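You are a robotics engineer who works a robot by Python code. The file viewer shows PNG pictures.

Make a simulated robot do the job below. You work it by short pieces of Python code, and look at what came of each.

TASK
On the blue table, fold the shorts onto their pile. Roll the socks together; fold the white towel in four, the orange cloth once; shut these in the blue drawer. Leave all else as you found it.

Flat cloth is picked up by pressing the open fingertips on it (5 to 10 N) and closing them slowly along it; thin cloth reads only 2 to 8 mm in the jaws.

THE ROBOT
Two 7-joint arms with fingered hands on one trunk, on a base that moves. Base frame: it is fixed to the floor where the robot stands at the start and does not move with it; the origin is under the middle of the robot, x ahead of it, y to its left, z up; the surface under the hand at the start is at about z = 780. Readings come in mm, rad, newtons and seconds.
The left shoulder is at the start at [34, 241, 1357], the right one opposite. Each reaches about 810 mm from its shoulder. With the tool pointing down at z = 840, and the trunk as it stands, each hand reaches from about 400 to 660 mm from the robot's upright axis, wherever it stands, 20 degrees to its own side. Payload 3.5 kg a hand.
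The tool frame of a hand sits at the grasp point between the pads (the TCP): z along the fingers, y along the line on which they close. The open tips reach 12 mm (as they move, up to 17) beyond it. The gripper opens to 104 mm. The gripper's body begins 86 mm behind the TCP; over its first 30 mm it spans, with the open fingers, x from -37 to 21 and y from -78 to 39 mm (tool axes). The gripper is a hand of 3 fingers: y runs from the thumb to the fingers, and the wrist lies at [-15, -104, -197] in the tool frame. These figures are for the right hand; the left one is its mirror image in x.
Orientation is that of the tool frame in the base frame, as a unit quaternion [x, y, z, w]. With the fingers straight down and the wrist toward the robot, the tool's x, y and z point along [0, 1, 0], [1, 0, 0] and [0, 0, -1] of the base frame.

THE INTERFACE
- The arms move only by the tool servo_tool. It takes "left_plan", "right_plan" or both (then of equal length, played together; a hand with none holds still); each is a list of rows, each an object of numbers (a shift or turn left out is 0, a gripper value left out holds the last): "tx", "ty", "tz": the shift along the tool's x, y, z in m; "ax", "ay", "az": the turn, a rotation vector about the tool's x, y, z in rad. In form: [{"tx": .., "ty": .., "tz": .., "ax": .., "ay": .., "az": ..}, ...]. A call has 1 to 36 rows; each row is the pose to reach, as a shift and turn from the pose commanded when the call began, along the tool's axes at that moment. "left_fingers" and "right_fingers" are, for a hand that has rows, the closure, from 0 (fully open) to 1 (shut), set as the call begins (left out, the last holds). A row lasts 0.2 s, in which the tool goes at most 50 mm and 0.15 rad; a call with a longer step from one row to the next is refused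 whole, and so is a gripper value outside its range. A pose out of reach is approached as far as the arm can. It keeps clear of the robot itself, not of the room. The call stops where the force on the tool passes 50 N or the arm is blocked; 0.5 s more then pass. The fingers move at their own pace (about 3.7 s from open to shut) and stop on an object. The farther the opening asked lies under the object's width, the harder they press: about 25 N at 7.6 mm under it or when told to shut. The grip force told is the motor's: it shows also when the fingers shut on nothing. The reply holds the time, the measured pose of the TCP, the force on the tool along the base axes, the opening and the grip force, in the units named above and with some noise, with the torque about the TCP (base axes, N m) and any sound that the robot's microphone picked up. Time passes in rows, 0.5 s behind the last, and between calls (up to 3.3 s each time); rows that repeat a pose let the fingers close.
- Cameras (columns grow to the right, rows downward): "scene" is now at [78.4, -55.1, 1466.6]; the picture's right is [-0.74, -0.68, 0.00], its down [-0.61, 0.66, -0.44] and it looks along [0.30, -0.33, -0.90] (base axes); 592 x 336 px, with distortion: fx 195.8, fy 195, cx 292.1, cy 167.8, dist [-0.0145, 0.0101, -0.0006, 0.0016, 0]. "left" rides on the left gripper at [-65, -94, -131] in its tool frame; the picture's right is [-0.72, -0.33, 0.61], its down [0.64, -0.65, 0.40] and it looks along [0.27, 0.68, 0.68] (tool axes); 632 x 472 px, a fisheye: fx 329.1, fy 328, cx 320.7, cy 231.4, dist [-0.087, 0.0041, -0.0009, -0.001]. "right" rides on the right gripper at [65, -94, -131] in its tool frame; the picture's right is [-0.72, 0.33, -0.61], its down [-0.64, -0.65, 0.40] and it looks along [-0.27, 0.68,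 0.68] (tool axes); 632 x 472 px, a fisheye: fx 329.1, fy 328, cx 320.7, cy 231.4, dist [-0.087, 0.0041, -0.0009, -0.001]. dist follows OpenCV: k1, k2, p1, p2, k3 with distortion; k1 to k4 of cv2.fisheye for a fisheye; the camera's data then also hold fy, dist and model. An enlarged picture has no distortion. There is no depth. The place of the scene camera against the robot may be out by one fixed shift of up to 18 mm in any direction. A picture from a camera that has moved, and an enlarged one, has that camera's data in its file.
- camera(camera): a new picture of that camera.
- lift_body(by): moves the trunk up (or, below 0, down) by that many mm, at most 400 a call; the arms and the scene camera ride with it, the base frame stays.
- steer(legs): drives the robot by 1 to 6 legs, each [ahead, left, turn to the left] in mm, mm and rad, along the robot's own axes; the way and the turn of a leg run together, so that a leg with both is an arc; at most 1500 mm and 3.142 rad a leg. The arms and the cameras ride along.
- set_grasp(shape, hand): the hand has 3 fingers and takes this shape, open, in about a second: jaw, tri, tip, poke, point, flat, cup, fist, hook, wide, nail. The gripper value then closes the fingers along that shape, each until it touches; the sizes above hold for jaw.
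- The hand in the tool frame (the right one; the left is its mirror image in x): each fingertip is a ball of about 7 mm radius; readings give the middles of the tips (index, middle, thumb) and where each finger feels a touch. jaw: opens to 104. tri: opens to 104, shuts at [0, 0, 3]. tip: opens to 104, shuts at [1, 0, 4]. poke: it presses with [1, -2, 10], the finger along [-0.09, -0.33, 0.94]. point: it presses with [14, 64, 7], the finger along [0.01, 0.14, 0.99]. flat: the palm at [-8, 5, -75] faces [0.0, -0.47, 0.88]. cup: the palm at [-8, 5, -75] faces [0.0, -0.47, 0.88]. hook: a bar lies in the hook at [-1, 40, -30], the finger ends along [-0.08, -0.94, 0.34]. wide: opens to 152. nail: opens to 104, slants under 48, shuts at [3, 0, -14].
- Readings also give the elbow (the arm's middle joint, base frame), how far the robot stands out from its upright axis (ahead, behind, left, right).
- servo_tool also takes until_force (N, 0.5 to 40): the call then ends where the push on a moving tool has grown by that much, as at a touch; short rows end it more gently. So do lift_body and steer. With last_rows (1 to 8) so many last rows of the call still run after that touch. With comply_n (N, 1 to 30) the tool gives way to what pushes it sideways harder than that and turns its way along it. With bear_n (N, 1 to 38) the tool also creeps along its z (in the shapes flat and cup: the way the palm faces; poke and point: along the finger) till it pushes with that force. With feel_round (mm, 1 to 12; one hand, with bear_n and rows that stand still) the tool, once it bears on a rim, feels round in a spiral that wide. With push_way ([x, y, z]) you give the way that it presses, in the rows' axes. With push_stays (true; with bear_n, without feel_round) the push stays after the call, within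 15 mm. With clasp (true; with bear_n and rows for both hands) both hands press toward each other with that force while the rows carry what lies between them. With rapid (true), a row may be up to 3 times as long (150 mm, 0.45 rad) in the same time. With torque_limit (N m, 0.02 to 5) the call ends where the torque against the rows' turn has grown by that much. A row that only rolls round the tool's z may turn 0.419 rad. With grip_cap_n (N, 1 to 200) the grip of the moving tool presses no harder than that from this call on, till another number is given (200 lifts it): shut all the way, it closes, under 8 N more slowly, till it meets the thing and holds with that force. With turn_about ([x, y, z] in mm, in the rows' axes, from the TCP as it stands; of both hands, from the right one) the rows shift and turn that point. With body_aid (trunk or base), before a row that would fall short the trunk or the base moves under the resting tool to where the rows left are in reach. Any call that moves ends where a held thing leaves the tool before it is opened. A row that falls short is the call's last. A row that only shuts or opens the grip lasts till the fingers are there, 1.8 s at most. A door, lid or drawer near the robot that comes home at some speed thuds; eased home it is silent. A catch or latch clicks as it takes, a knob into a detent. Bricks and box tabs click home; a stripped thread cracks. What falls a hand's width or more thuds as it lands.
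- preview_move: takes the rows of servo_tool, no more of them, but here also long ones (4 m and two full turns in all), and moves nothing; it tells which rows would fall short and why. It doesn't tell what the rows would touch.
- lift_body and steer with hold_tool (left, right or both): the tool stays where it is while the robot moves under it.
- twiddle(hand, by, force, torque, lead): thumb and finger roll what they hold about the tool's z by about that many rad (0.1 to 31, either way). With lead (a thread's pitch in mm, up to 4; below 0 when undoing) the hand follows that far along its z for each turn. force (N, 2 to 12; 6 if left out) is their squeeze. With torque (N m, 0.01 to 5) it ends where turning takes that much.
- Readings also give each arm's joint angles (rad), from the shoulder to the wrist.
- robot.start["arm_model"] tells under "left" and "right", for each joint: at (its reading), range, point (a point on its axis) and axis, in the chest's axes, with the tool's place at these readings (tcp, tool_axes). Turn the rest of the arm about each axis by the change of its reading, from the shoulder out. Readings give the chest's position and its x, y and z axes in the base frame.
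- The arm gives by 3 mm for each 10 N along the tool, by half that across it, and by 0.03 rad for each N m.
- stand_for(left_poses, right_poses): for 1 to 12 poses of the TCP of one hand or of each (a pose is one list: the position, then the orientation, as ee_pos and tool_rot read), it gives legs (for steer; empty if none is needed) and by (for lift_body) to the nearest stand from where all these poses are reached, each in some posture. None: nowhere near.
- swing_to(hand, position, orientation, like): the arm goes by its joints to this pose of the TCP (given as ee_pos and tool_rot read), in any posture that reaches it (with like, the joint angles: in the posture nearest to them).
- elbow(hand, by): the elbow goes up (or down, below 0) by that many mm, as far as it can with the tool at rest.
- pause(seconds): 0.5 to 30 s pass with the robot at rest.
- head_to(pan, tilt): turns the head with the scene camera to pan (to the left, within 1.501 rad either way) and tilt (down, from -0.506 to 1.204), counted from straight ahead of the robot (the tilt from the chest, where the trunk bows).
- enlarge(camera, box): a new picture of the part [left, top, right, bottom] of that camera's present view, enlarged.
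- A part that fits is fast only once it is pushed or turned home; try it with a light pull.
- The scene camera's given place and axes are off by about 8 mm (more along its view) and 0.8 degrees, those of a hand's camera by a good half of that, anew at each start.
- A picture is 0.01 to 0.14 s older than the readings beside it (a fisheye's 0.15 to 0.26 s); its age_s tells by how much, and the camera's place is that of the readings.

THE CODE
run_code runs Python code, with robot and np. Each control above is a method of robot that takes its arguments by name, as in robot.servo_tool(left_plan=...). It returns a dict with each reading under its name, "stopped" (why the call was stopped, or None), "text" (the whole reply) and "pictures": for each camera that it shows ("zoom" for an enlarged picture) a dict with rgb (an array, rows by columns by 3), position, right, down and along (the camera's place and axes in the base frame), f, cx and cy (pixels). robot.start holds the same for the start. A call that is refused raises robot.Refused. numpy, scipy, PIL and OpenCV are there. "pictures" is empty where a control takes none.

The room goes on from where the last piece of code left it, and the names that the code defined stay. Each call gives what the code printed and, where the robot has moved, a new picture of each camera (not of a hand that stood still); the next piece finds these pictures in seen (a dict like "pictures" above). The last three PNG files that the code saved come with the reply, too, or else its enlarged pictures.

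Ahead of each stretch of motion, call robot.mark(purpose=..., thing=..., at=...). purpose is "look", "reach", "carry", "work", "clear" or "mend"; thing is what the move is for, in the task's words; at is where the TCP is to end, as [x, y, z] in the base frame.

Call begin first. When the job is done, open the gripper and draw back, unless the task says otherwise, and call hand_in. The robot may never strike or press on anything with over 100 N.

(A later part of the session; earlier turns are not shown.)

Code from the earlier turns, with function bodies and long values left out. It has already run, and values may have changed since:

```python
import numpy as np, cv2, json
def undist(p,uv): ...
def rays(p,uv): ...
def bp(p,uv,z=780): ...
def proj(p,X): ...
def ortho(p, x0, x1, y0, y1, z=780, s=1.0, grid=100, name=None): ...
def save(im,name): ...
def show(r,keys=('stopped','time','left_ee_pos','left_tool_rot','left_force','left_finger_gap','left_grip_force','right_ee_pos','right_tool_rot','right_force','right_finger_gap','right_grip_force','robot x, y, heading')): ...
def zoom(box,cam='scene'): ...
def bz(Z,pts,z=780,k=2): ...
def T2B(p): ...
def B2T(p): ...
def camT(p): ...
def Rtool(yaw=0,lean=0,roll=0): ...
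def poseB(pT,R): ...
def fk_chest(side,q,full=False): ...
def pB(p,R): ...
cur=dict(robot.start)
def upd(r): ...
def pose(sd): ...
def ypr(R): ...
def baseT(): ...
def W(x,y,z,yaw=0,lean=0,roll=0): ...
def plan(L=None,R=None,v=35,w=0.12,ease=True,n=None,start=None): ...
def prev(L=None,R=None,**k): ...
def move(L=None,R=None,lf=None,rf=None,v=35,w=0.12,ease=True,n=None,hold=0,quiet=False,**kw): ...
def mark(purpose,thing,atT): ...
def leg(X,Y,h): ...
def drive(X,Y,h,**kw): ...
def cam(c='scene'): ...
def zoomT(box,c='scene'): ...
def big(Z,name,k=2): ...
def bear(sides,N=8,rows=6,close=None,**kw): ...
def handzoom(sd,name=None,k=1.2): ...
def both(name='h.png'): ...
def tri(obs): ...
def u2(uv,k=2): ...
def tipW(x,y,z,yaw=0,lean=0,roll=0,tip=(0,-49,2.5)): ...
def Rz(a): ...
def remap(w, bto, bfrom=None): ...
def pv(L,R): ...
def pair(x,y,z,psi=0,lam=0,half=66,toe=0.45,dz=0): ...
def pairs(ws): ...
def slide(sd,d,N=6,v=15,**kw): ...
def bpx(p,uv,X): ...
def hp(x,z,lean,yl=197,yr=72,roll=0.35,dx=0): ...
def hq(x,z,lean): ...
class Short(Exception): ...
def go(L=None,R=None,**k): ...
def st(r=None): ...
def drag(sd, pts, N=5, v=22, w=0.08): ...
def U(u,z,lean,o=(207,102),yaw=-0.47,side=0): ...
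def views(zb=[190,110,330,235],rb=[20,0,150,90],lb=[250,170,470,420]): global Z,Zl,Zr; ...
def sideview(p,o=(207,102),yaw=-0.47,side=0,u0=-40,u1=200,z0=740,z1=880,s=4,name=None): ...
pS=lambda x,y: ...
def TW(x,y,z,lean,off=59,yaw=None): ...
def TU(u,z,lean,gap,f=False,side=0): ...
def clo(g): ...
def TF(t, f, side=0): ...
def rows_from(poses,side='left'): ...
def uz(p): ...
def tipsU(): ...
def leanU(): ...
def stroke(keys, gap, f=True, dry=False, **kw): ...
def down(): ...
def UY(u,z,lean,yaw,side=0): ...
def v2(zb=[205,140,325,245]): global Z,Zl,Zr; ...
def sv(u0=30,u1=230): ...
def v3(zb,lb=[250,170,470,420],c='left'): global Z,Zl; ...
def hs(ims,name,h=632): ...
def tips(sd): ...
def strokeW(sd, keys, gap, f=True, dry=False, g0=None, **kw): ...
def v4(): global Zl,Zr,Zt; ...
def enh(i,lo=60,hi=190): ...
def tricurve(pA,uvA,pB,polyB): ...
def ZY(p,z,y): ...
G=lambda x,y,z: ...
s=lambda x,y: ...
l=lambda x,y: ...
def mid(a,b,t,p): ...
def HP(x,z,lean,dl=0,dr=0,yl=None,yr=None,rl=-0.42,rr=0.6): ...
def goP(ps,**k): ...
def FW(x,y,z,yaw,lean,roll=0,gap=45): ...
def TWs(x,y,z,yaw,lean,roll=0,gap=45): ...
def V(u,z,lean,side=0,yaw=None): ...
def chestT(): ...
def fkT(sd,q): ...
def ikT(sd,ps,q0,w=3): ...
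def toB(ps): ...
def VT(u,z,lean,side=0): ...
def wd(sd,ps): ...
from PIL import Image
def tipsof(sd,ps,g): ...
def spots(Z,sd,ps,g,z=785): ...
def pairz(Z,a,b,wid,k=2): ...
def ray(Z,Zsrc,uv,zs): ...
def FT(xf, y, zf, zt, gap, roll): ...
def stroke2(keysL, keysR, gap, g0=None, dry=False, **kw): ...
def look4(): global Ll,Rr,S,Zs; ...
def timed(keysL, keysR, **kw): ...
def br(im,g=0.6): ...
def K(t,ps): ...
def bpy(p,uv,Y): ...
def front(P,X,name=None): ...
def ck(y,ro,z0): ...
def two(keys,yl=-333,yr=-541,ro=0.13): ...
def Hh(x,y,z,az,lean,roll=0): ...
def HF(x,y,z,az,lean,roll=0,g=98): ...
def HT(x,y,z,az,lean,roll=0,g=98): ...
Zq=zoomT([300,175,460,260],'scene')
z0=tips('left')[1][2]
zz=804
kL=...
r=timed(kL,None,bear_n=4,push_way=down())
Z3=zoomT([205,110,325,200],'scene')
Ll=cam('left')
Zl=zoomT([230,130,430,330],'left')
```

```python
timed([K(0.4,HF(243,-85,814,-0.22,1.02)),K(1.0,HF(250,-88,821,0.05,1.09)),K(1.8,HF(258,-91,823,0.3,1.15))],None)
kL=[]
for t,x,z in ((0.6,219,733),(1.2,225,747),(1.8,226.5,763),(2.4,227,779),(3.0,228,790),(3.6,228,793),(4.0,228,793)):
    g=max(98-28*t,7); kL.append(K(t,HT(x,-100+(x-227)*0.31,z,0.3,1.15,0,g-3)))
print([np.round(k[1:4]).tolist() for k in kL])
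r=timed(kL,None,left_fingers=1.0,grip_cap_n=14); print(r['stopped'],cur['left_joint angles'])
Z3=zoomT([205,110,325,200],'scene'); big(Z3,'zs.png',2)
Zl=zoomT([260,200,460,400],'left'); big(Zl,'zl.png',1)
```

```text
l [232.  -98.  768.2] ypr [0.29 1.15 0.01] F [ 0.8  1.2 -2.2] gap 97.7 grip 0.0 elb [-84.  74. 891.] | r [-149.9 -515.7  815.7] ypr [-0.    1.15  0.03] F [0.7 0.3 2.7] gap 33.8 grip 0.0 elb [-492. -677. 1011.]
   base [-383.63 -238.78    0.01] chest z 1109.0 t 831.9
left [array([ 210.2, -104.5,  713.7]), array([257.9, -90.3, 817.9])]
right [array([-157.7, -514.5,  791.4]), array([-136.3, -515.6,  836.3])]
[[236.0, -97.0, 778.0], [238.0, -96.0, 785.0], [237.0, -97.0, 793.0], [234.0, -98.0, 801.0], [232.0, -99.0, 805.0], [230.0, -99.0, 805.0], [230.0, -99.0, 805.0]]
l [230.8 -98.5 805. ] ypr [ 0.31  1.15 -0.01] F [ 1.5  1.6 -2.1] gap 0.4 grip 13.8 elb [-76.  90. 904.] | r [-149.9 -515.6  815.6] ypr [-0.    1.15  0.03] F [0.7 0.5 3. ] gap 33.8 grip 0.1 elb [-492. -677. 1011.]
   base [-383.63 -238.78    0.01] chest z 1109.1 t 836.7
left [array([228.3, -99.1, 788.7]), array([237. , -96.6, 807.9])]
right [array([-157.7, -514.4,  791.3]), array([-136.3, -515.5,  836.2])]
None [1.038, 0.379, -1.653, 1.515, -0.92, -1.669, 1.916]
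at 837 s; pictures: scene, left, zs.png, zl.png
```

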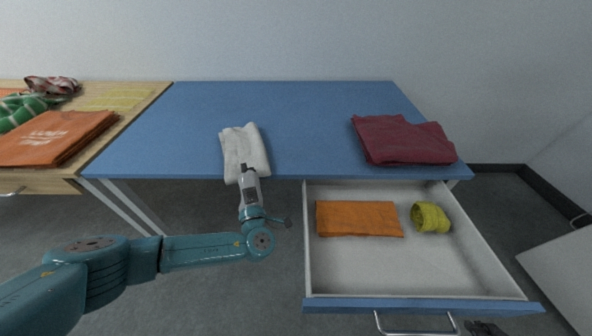

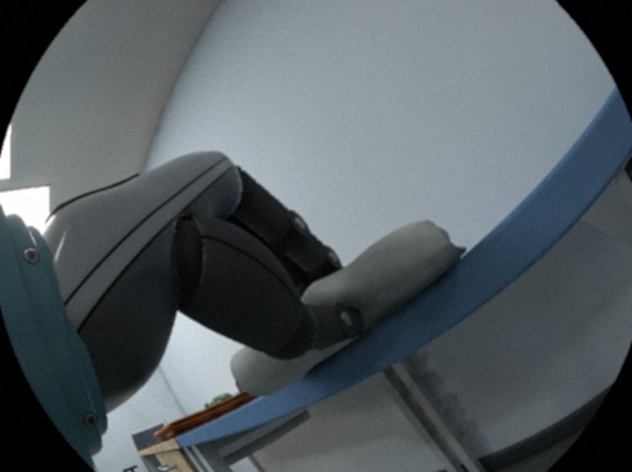

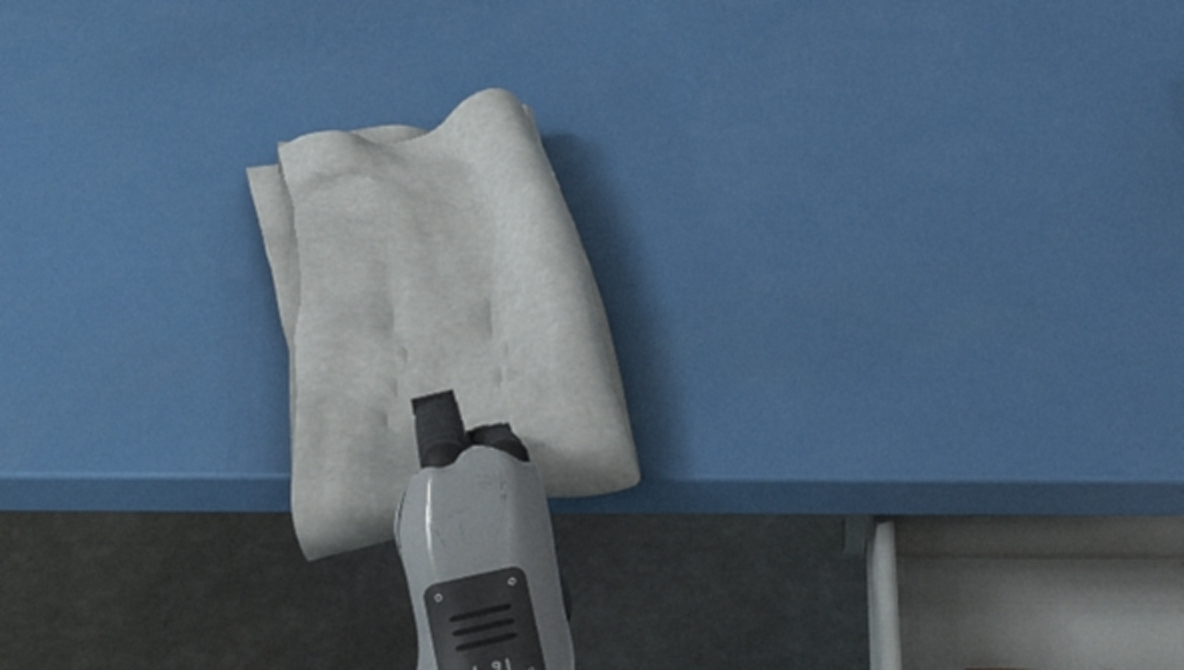

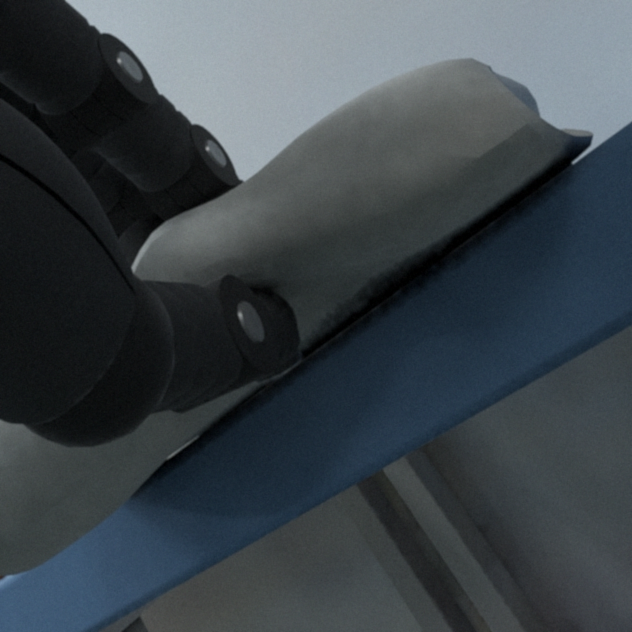

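```python
mark('carry','white towel',(15,-580,1005))
ps=[(0.8,Hh(245,-94,850,0.3,1.0)),(1.8,Hh(295,-79,940,0.3,0.7)),(2.8,Hh(345,-64,1035,0.25,0.46)),(3.6,Hh(320,-105,1072,0.0,0.4)),(4.6,Hh(210,-240,1068,-0.5,0.4)),(5.6,Hh(85,-410,1040,-1.05,0.4)),(6.4,Hh(25,-535,1015,-1.42,0.4)),(7.2,Hh(15,-575,1005,-1.53,0.4))]
print([wd('left',p) for t,p in ps])
r=timed([K(t,p) for t,p in ps],None); print(r['stopped'],cur['left_joint angles'])
S=cam('scene'); Image.fromarray(S['rgb']).resize((1776,1008),Image.LANCZOS).save('scene.png')
```

```text
[424, 411, 468, 457, 396, 401, 476, 512]
l [  18.1 -576.8 1003.8] ypr [-1.52  0.39 -0.01] F [ 1.4  0.3 -1.5] gap 0.0 grip 14.4 elb [ -14. -128. 1123.] | r [-149.9 -515.6  815.6] ypr [-0.    1.15  0.03] F [0.4 0.3 3.1] gap 33.8 grip 0.0 elb [-492. -677. 1011.]
   base [-383.63 -238.78    0.01] chest z 1108.7 t 844.5
left [array([  12.7, -562.7,  993.7]), array([  18.2, -581.2, 1001.7])]
right [array([-157.7, -514.4,  791.3]), array([-136.3, -515.5,  836.2])]
None [1.852, -0.36, -1.489, 1.169, 1.595, -0.607, 0.01]
at 845 s; pictures: scene, left, scene.png
```

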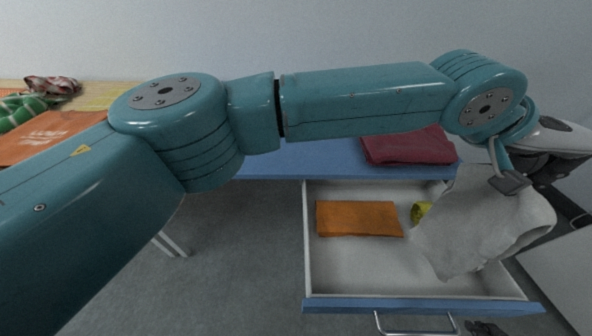

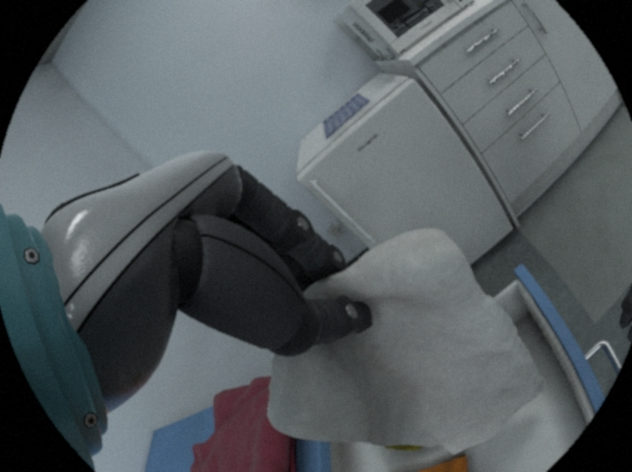

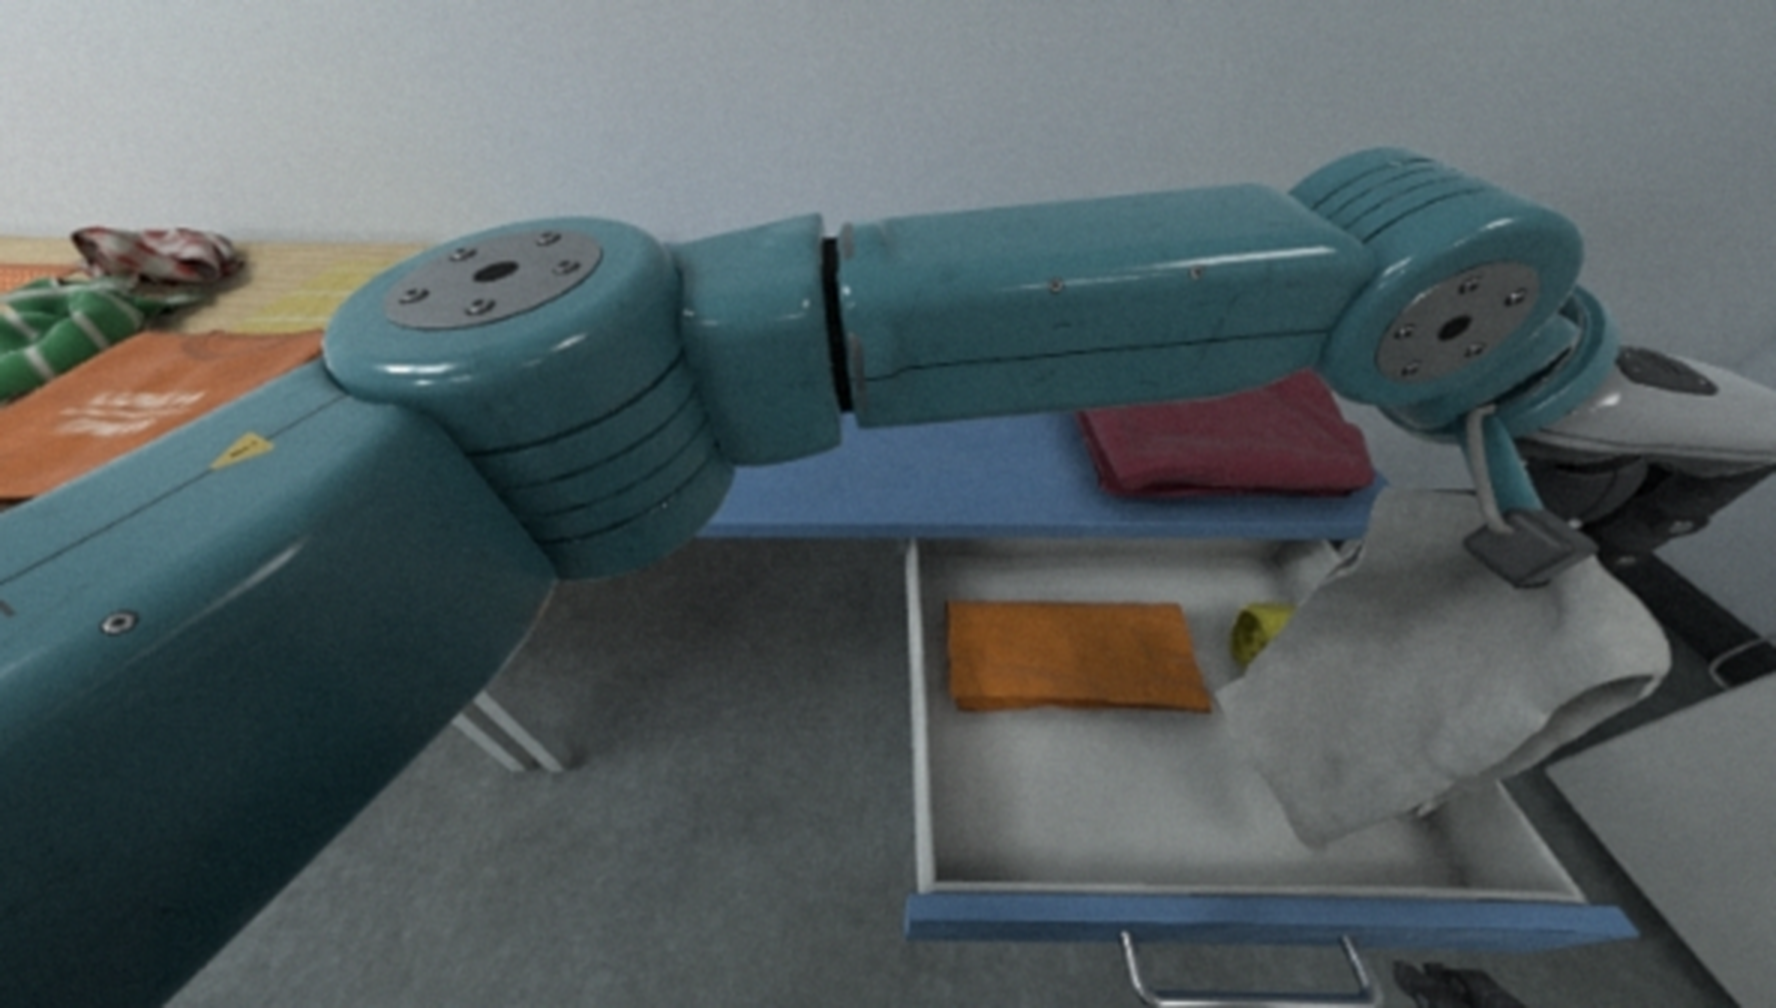

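```python
Rr=cam('right'); Ll=cam('left')
Zs=zoomT([390,150,570,300],'scene')
hs([Rr['rgb'],Zs['rgb']],'zs.png',h=600)
Zr=zoomT([200,60,420,400],'right'); big(Zr,'zr.png',1)
```

```text
at 847 s; pictures: zs.png, zr.png
```

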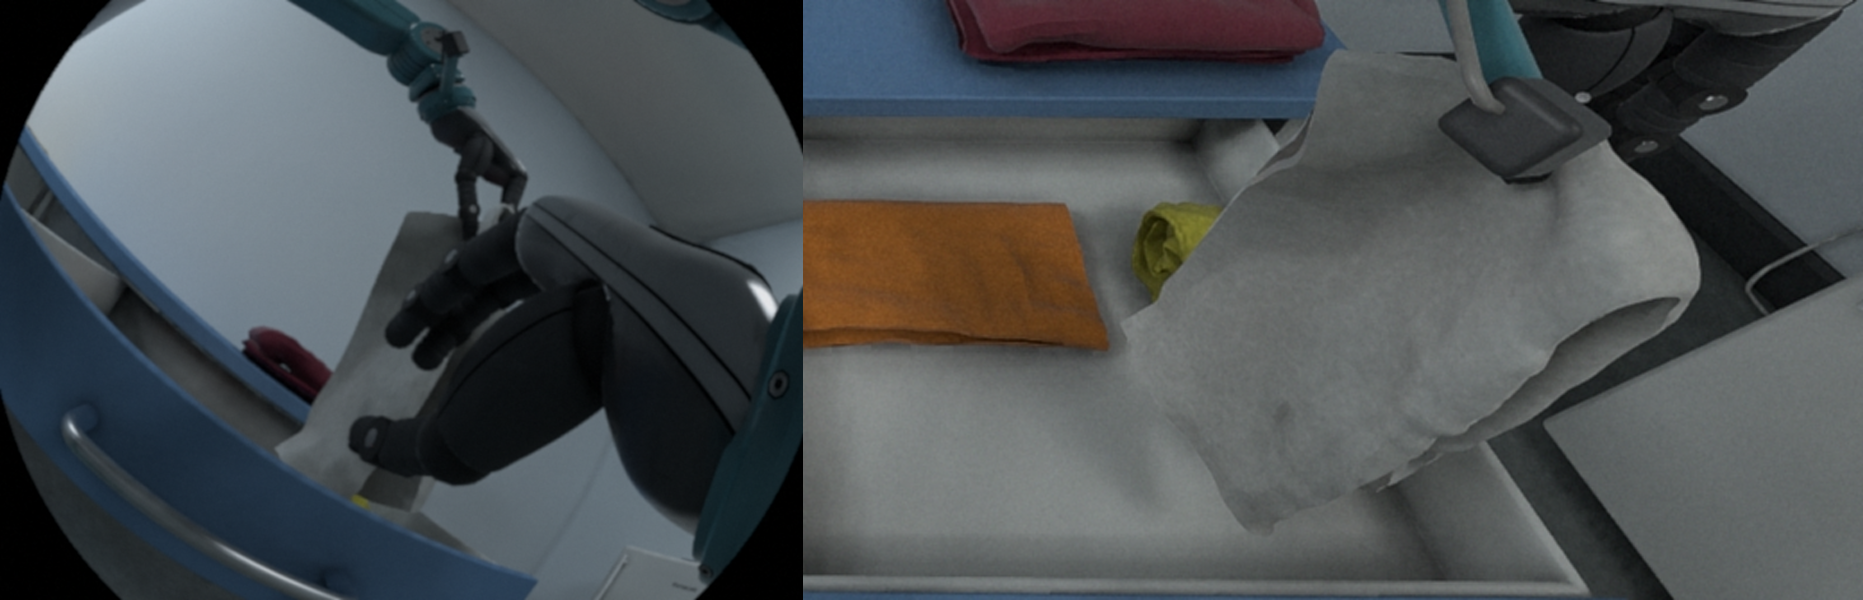

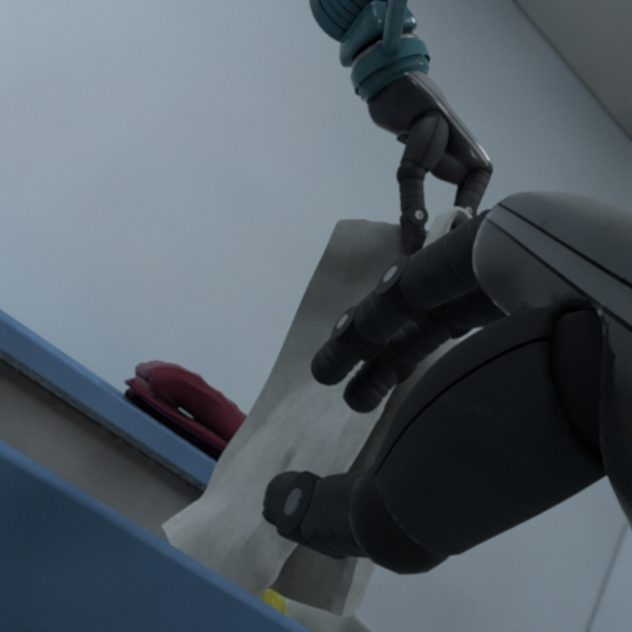

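```python
ks=Zs['rgb'].shape[0]/600
print(tri([(Zs,(322*ks,321*ks)),(Zr,(162,526))]))
print(tri([(Zs,(459*ks,533*ks)),(Zr,(262,597))]))
print(tri([(Zs,(579*ks,490*ks)),(Zr,(345,618))]))
print(tri([(Zs,(530*ks,52*ks)),(Zr,(339,219))]))
print('cloth hem',bp(Zs,(305*ks,349*ks),680).round(),bp(Zs,(10*ks,345*ks),676).round(),'front wall',bp(Zs,(300*ks,577*ks),742).round(), 'socks',bp(Zq,(880/2,445/2),680).round(),bp(Zq,(1050/2,452/2),685).round())
```

```text
(array([  80.3, -550.1,  728.2]), [6.8, 6.8])
(array([ -53.6, -575. ,  742.4]), [0.5, 0.5])
(array([ -33.2, -640.8,  754.8]), [4.8, 4.8])
(array([  69.2, -516. , 1003.4]), [8.2, 8.2])
cloth hem [[  83. -566.  680.]] [[  87. -347.  676.]] front wall [[ -75. -476.  742.]] socks [[  99. -620.  680.]] [[  94. -684.  685.]]
at 847 s; pictures: none, as the robot has not moved
```

```python
for y in (-615,-630,-645):
    print(y,pv([Hh(10,y,965,-1.53,0.75),Hh(8,y,935,-1.55,0.75)],None))
```

```text
-615 every row is in reach
-630 left hand would fall short: row 4, 5 (row 4: joint 2 at its end (1 is at the shoulder); short by 4.0 mm and 0.0 rad; the last pose is in reach with the trunk moved by -50.0 mm; with body_aid the robot looks for a place from which the rows are in reach)
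-645 left hand would fall short: row 2, 3, 4, 5 (row 2: joint 2 at its end (1 is at the shoulder); short by 11.0 mm and 0.052 rad; no clear posture reaches the last pose from here; it does with the base -71.0 mm ahead and -71.0 to the left; with body_aid the robot looks for a place from which the rows are in reach)
at 847 s; pictures: scene
```

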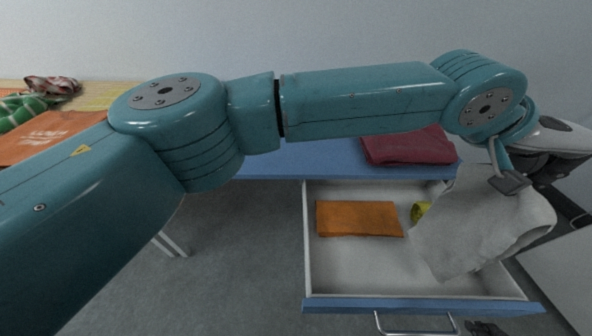

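```python
mark('carry','white towel',(8,-555,895))
ps=[(1.0,Hh(11,-614,970,-1.54,0.72)),(1.6,Hh(9,-616,938,-1.56,0.75)),(2.2,Hh(8,-590,916,-1.57,0.73)),(2.8,Hh(8,-555,893,-1.57,0.7))]
r=timed([K(t,p) for t,p in ps],None); print(r['stopped'],cur['left_joint angles'])
Zs=zoomT([370,170,550,310],'scene'); big(Zs,'zs.png',2)
```

```text
l [   8.4 -555.2  893. ] ypr [-1.57  0.7   0.  ] F [ 1.9  0.4 -1.4] gap 0.0 grip 14.0 elb [-15. -72. 995.] | r [-149.8 -515.5  815.6] ypr [-0.    1.15  0.03] F [0.4 0.4 3.1] gap 33.8 grip 0.0 elb [-492. -677. 1011.]
   base [-383.63 -238.78    0.01] chest z 1109.7 t 850.4
left [array([   3.6, -546.6,  880.8]), array([   8.4, -560.8,  891.7])]
right [array([-157.6, -514.3,  791.3]), array([-136.2, -515.5,  836.2])]
None [1.403, -0.161, -1.583, 1.363, 1.398, -0.199, -0.218]
at 851 s; pictures: scene, left, zs.png
```

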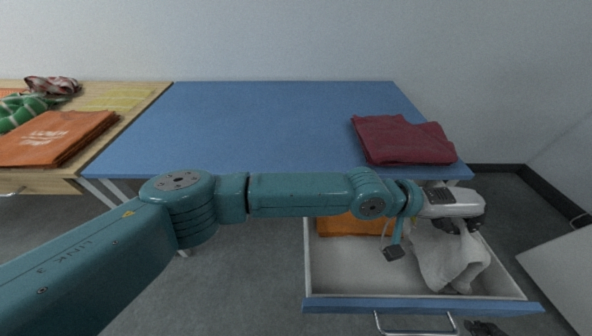

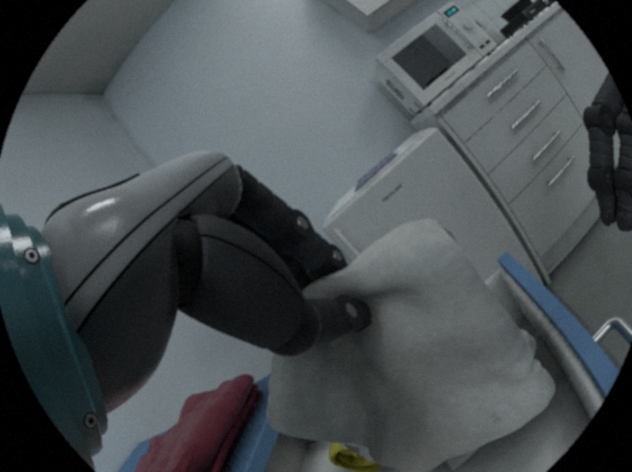

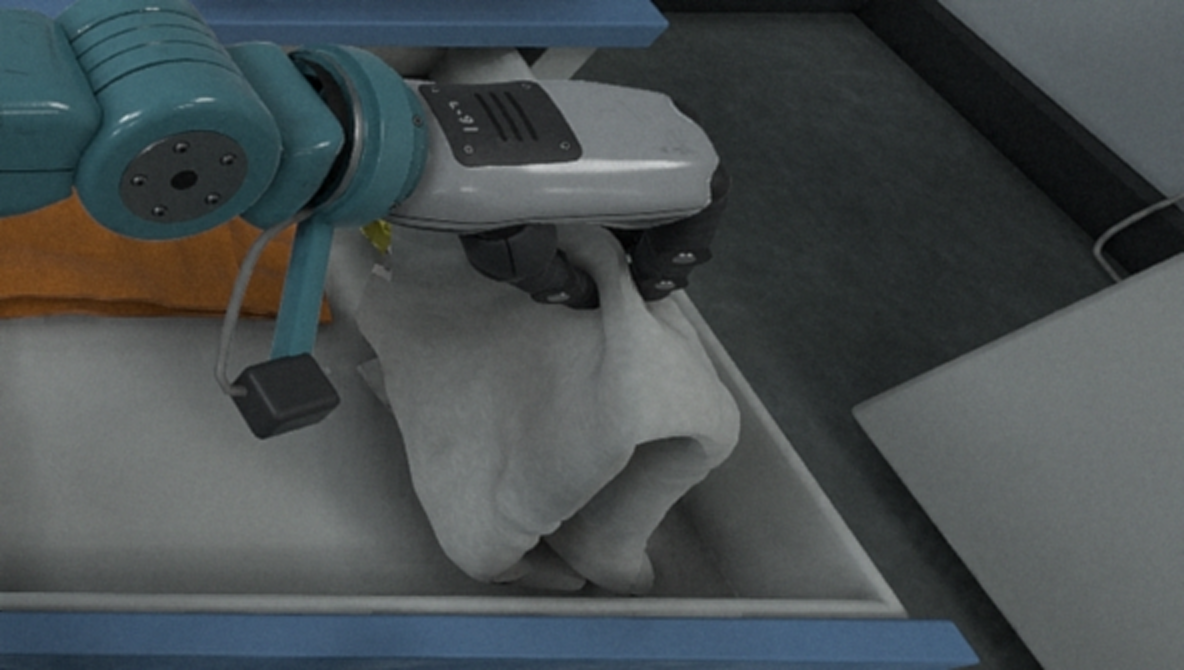

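```python
Z1=zoomT([400,215,470,265],'scene'); Z2=zoomT([280,380,520,472],'left')
hs([br(Z1['rgb'],0.8),br(Z2['rgb'],0.8)],'zs.png',h=640)
print(bz(Zs,[(360,368),(378,358),(385,400),(583,587),(645,585),(480,580)],677))
```

```text
[[  56. -574.  677.]
 [  62. -588.  677.]
 [  37. -581.  677.]
 [ -59. -643.  677.]
 [ -58. -676.  677.]
 [ -56. -591.  677.]]
at 851 s; pictures: zs.png
```

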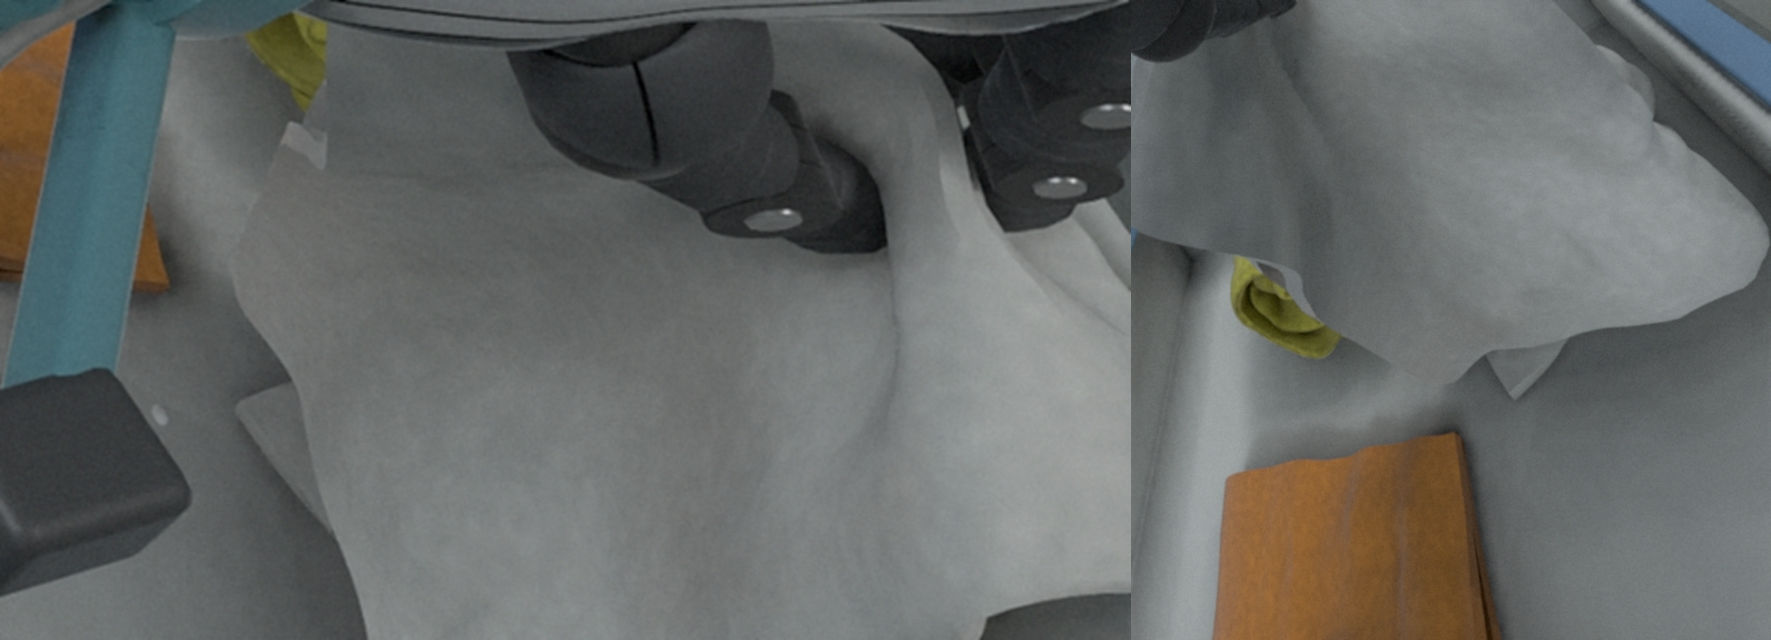

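```python
mark('mend','white towel',(3,-670,972))
r=timed([K(0.6,Hh(10,-553,930,-1.57,0.63)),K(1.4,Hh(18,-580,974,-1.56,0.55))],None)
drive(-400,-330,0); print(cur['stopped'])
Zs=zoomT([330,140,530,310],'scene'); big(Zs,'zs.png',2)
```

```text
l [  17.3 -580.   974.9] ypr [-1.56  0.55 -0.  ] F [ 1.   0.5 -2.3] gap 0.0 grip 14.2 elb [  -9. -111. 1074.] | r [-149.8 -515.5  815.6] ypr [-0.    1.15  0.03] F [0.1 0.3 2.7] gap 33.8 grip 0.0 elb [-492. -677. 1011.]
   base [-383.63 -238.78    0.01] chest z 1109.8 t 852.9
left [array([  12.4, -569.8,  964.1]), array([  17.4, -585. ,  972.8])]
right [array([-157.6, -514.3,  791.3]), array([-136.2, -515.5,  836.2])]
l [  -0.9 -673.9  974.3] ypr [-1.56  0.55 -0.  ] F [ 1.5  1.1 -1.6] gap 0.0 grip 14.0 elb [ -24. -204. 1073.] | r [-168.  -608.1  815.3] ypr [-0.01  1.15  0.03] F [0.2 0.2 3. ] gap 33.8 grip 0.0 elb [-511. -767. 1010.]
   base [-398.16 -322.81   -0.01] chest z 1109.8 t 854.4
None
at 855 s; pictures: scene, right, left, zs.png
```

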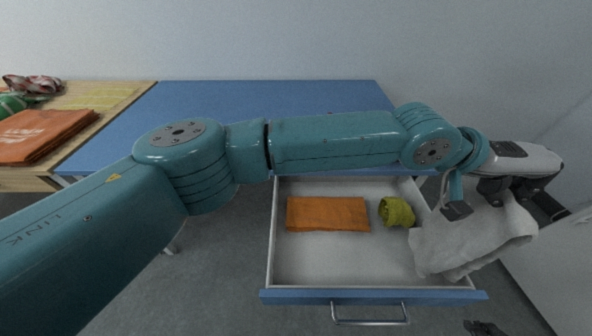

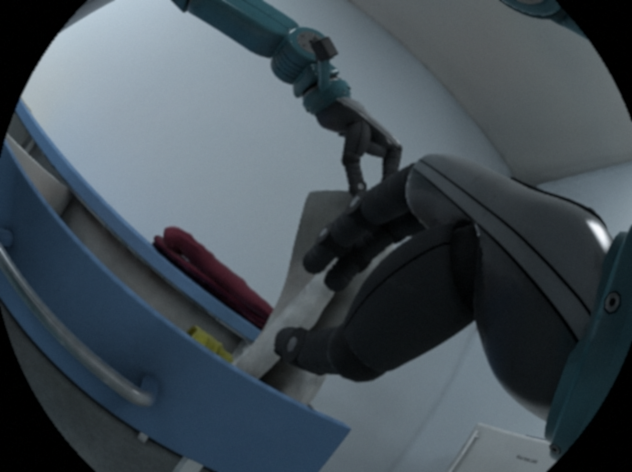

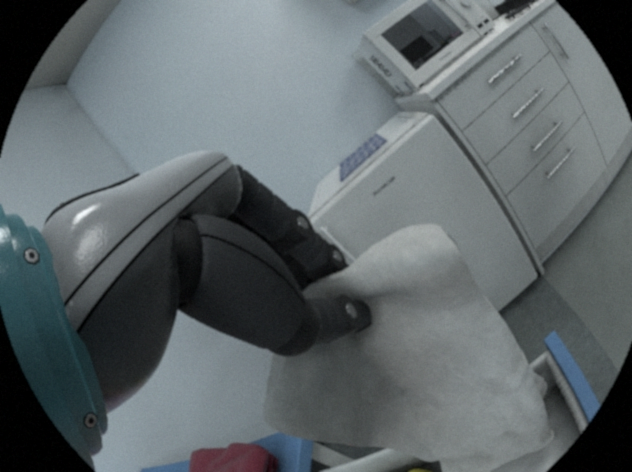

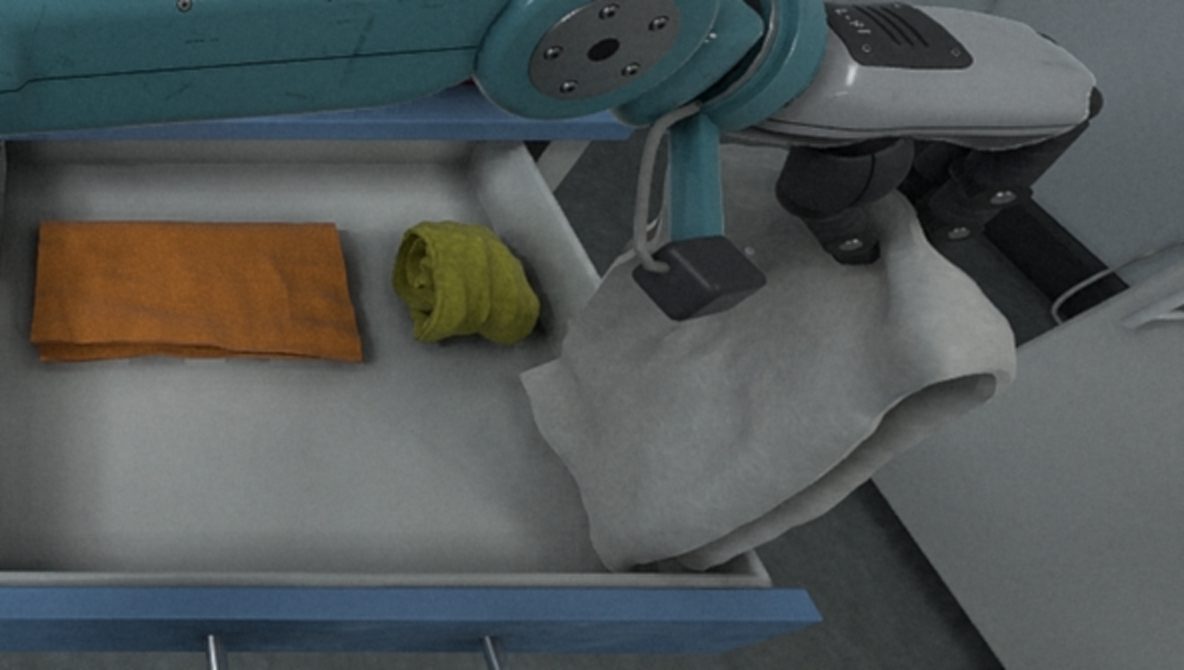

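```python
Z1=zoomT([395,215,475,290],'scene'); Z2=zoomT([400,380,580,472],'left'); Z3=zoomT([200,300,330,420],'right')
hs([br(Z1['rgb'],0.8),br(Z3['rgb'],0.8)],'zs.png',h=640); big(Z2,'zl.png',1)
for z in (700,710,720): print(z,bz(Zs,[(522,375),(565,355),(590,510),(612,570)],z).tolist())
```

```text
700 [[62.0, -673.0, 700.0], [77.0, -712.0, 700.0], [-30.0, -678.0, 700.0], [-65.0, -675.0, 700.0]]
710 [[57.0, -666.0, 710.0], [73.0, -705.0, 710.0], [-33.0, -671.0, 710.0], [-67.0, -668.0, 710.0]]
720 [[53.0, -660.0, 720.0], [68.0, -698.0, 720.0], [-36.0, -665.0, 720.0], [-69.0, -662.0, 720.0]]
at 859 s; pictures: zs.png, zl.png
```

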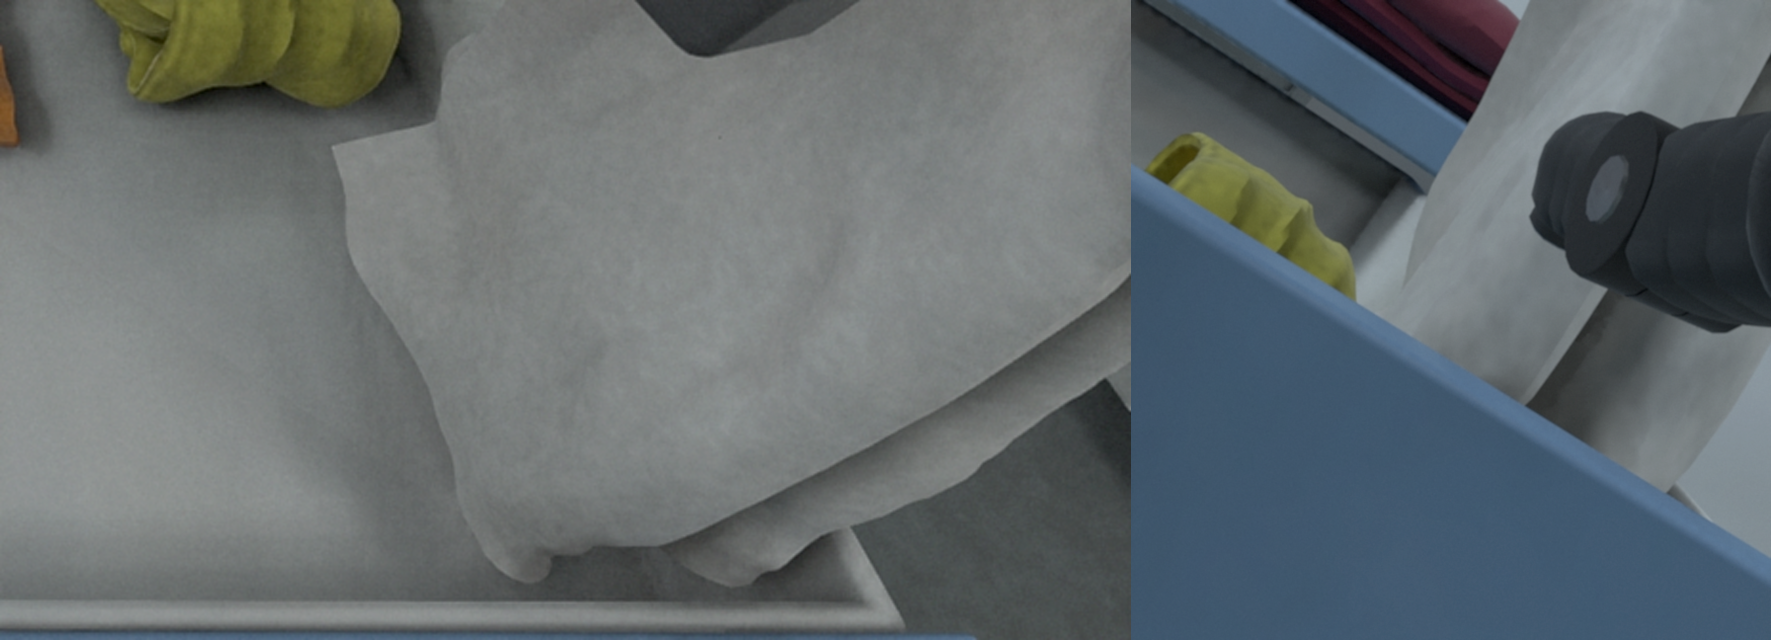

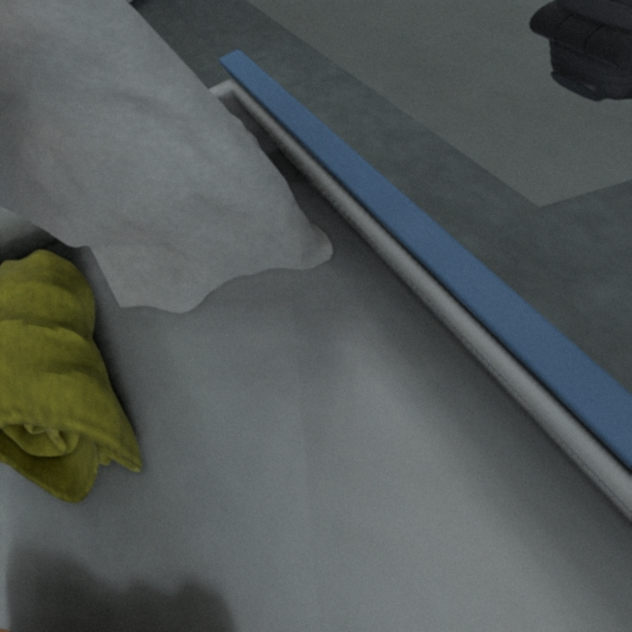

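```python
mark('mend','white towel',(5,-780,955))
r=timed([K(1.2,Hh(22,-685,1035,-1.56,0.68))],None)
drive(-420,-412,0); print(cur['stopped'])
p0=pose('left')[0]; print(p0)
r=timed([K(0.6,Hh(6,-780,1005,-1.57,0.7)),K(1.4,Hh(5,-780,952,-1.57,0.7))],None); print(r['stopped'],cur['left_joint angles'])
Zs=zoomT([300,140,520,320],'scene'); big(Zs,'zs.png',2)
```

```text
l [  22.  -684.8 1035.4] ypr [-1.56  0.68 -0.  ] F [ 1.9  0.7 -2.5] gap 0.0 grip 14.2 elb [ -23. -207. 1100.] | r [-167.9 -608.3  815.3] ypr [-0.01  1.15  0.03] F [-0.4  0.2  2.8] gap 33.8 grip 0.1 elb [-512. -767. 1010.]
   base [-398.33 -323.2    -0.01] chest z 1109.3 t 860.3
left [array([  17.1, -676. , 1023.4]), array([  22.1, -689.9, 1033.9])]
right [array([-175.7, -607. ,  791. ]), array([-154.3, -608.3,  835.9])]
l [   3.4 -769.4 1035.1] ypr [-1.55  0.68 -0.01] F [ 2.   0.5 -1.6] gap 0.0 grip 14.0 elb [ -46. -292. 1100.] | r [-187.3 -694.4  815.4] ypr [-0.    1.15  0.03] F [0.8 0.2 2.8] gap 33.8 grip 0.1 elb [-529. -857. 1010.]
   base [-420.91 -416.84    0.01] chest z 1109.2 t 862.0
None
[   3.35757336 -769.37053277 1035.1       ]
l [   5.2 -780.5  951.8] ypr [-1.57  0.7   0.  ] F [ 2.4  1.  -1.9] gap 0.0 grip 14.6 elb [ -62. -306. 1032.] | r [-187.3 -695.   815.4] ypr [-0.    1.15  0.03] F [0.6 0.5 3. ] gap 33.8 grip 0.1 elb [-529. -857. 1010.]
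   base [-421.   -417.19    0.01] chest z 1109.9 t 864.3
left [array([   0.4, -772. ,  939.6]), array([   5.2, -786.2,  950.7])]
right [array([-195.1, -693.8,  791.1]), array([-173.7, -694.9,  836. ])]
None [1.503, -0.356, -1.452, 1.042, 1.857, -0.34, -0.648]
at 865 s; pictures: scene, right, left, zs.png
```

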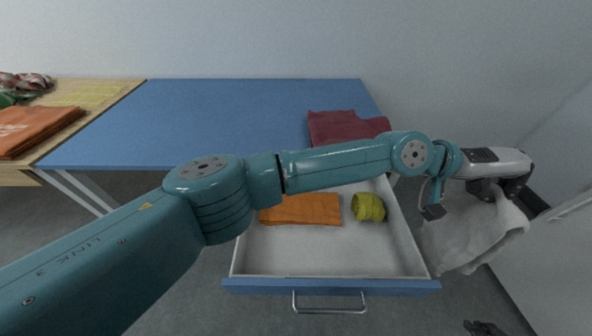

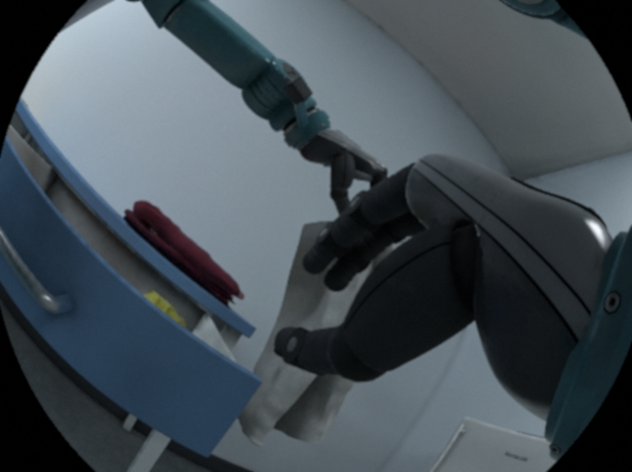

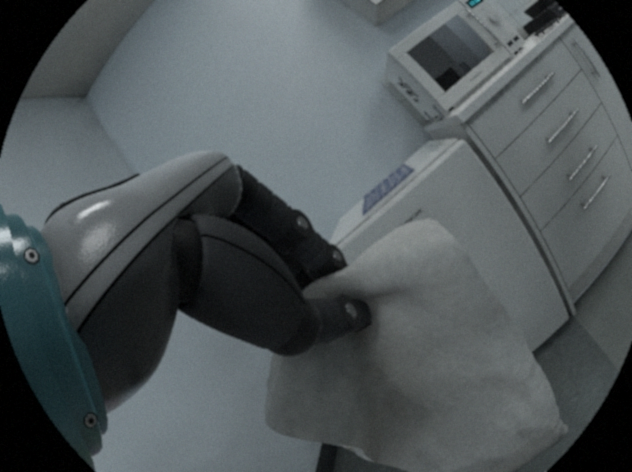

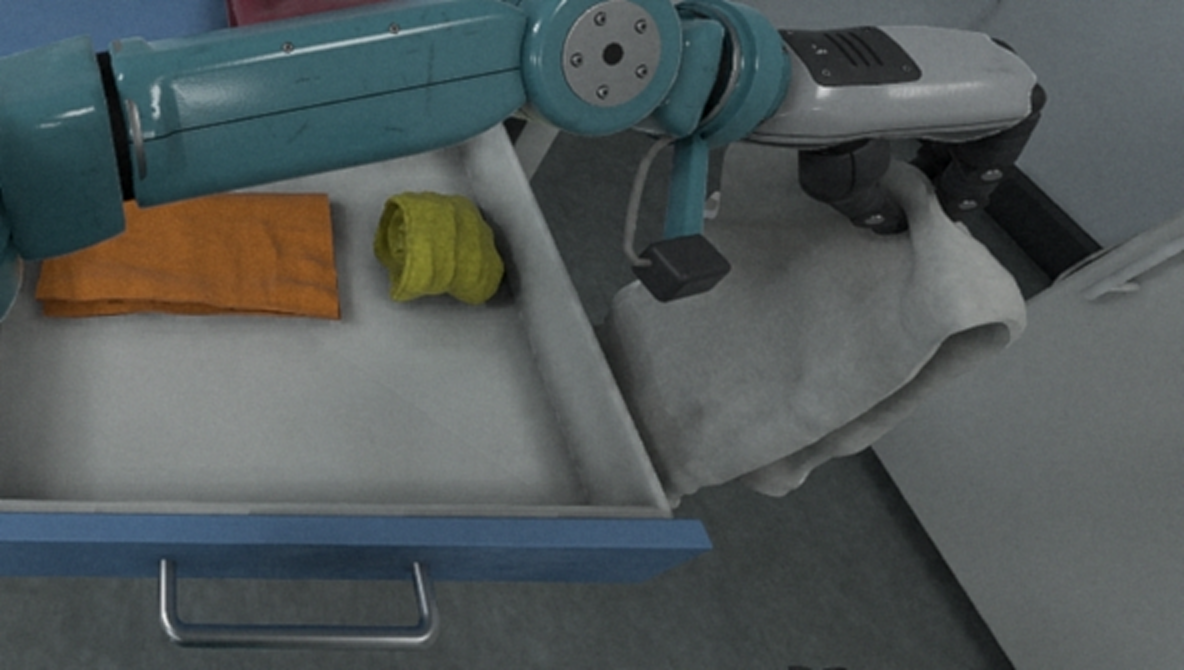

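```python
print('front wall',bz(Zs,[(300,501),(650,505)],742).tolist(),'cloth hem',bz(Zs,[(340,318),(45,314)],678).tolist())
mark('carry','white towel',(5,-470,805))
ps=[(1.0,Hh(5,-715,945,-1.57,0.7)),(2.0,Hh(5,-635,922,-1.57,0.7)),(3.0,Hh(5,-555,875,-1.57,0.66)),(4.2,Hh(5,-470,805,-1.57,0.53))]
r=timed([K(t,p) for t,p in ps],None); print(r['stopped'],cur['left_joint angles'])
Zs=zoomT([215,170,445,320],'scene'); big(Zs,'zs.png',2)
```

```text
front wall [[-74.0, -503.0, 742.0], [-76.0, -723.0, 742.0]] cloth hem [[84.0, -567.0, 678.0], [86.0, -317.0, 678.0]]
l [   4.4 -470.3  804.1] ypr [-1.57  0.53  0.  ] F [ 1.6  0.1 -1.1] gap 0.0 grip 14.3 elb [-99. -30. 967.] | r [-187.5 -694.9  815.4] ypr [-0.    1.15  0.03] F [0.3 0.4 2.8] gap 33.8 grip 0.0 elb [-529. -857. 1010.]
   base [-421.   -417.19    0.01] chest z 1109.5 t 869.9
left [array([  -0.4, -459.8,  793.5]), array([   4.4, -474.4,  802.5])]
right [array([-195.2, -693.7,  791.1]), array([-173.8, -694.8,  836. ])]
None [1.234, 0.59, -1.489, 1.808, 1.904, -0.435, -0.927]
at 870 s; pictures: scene, left, zs.png
```

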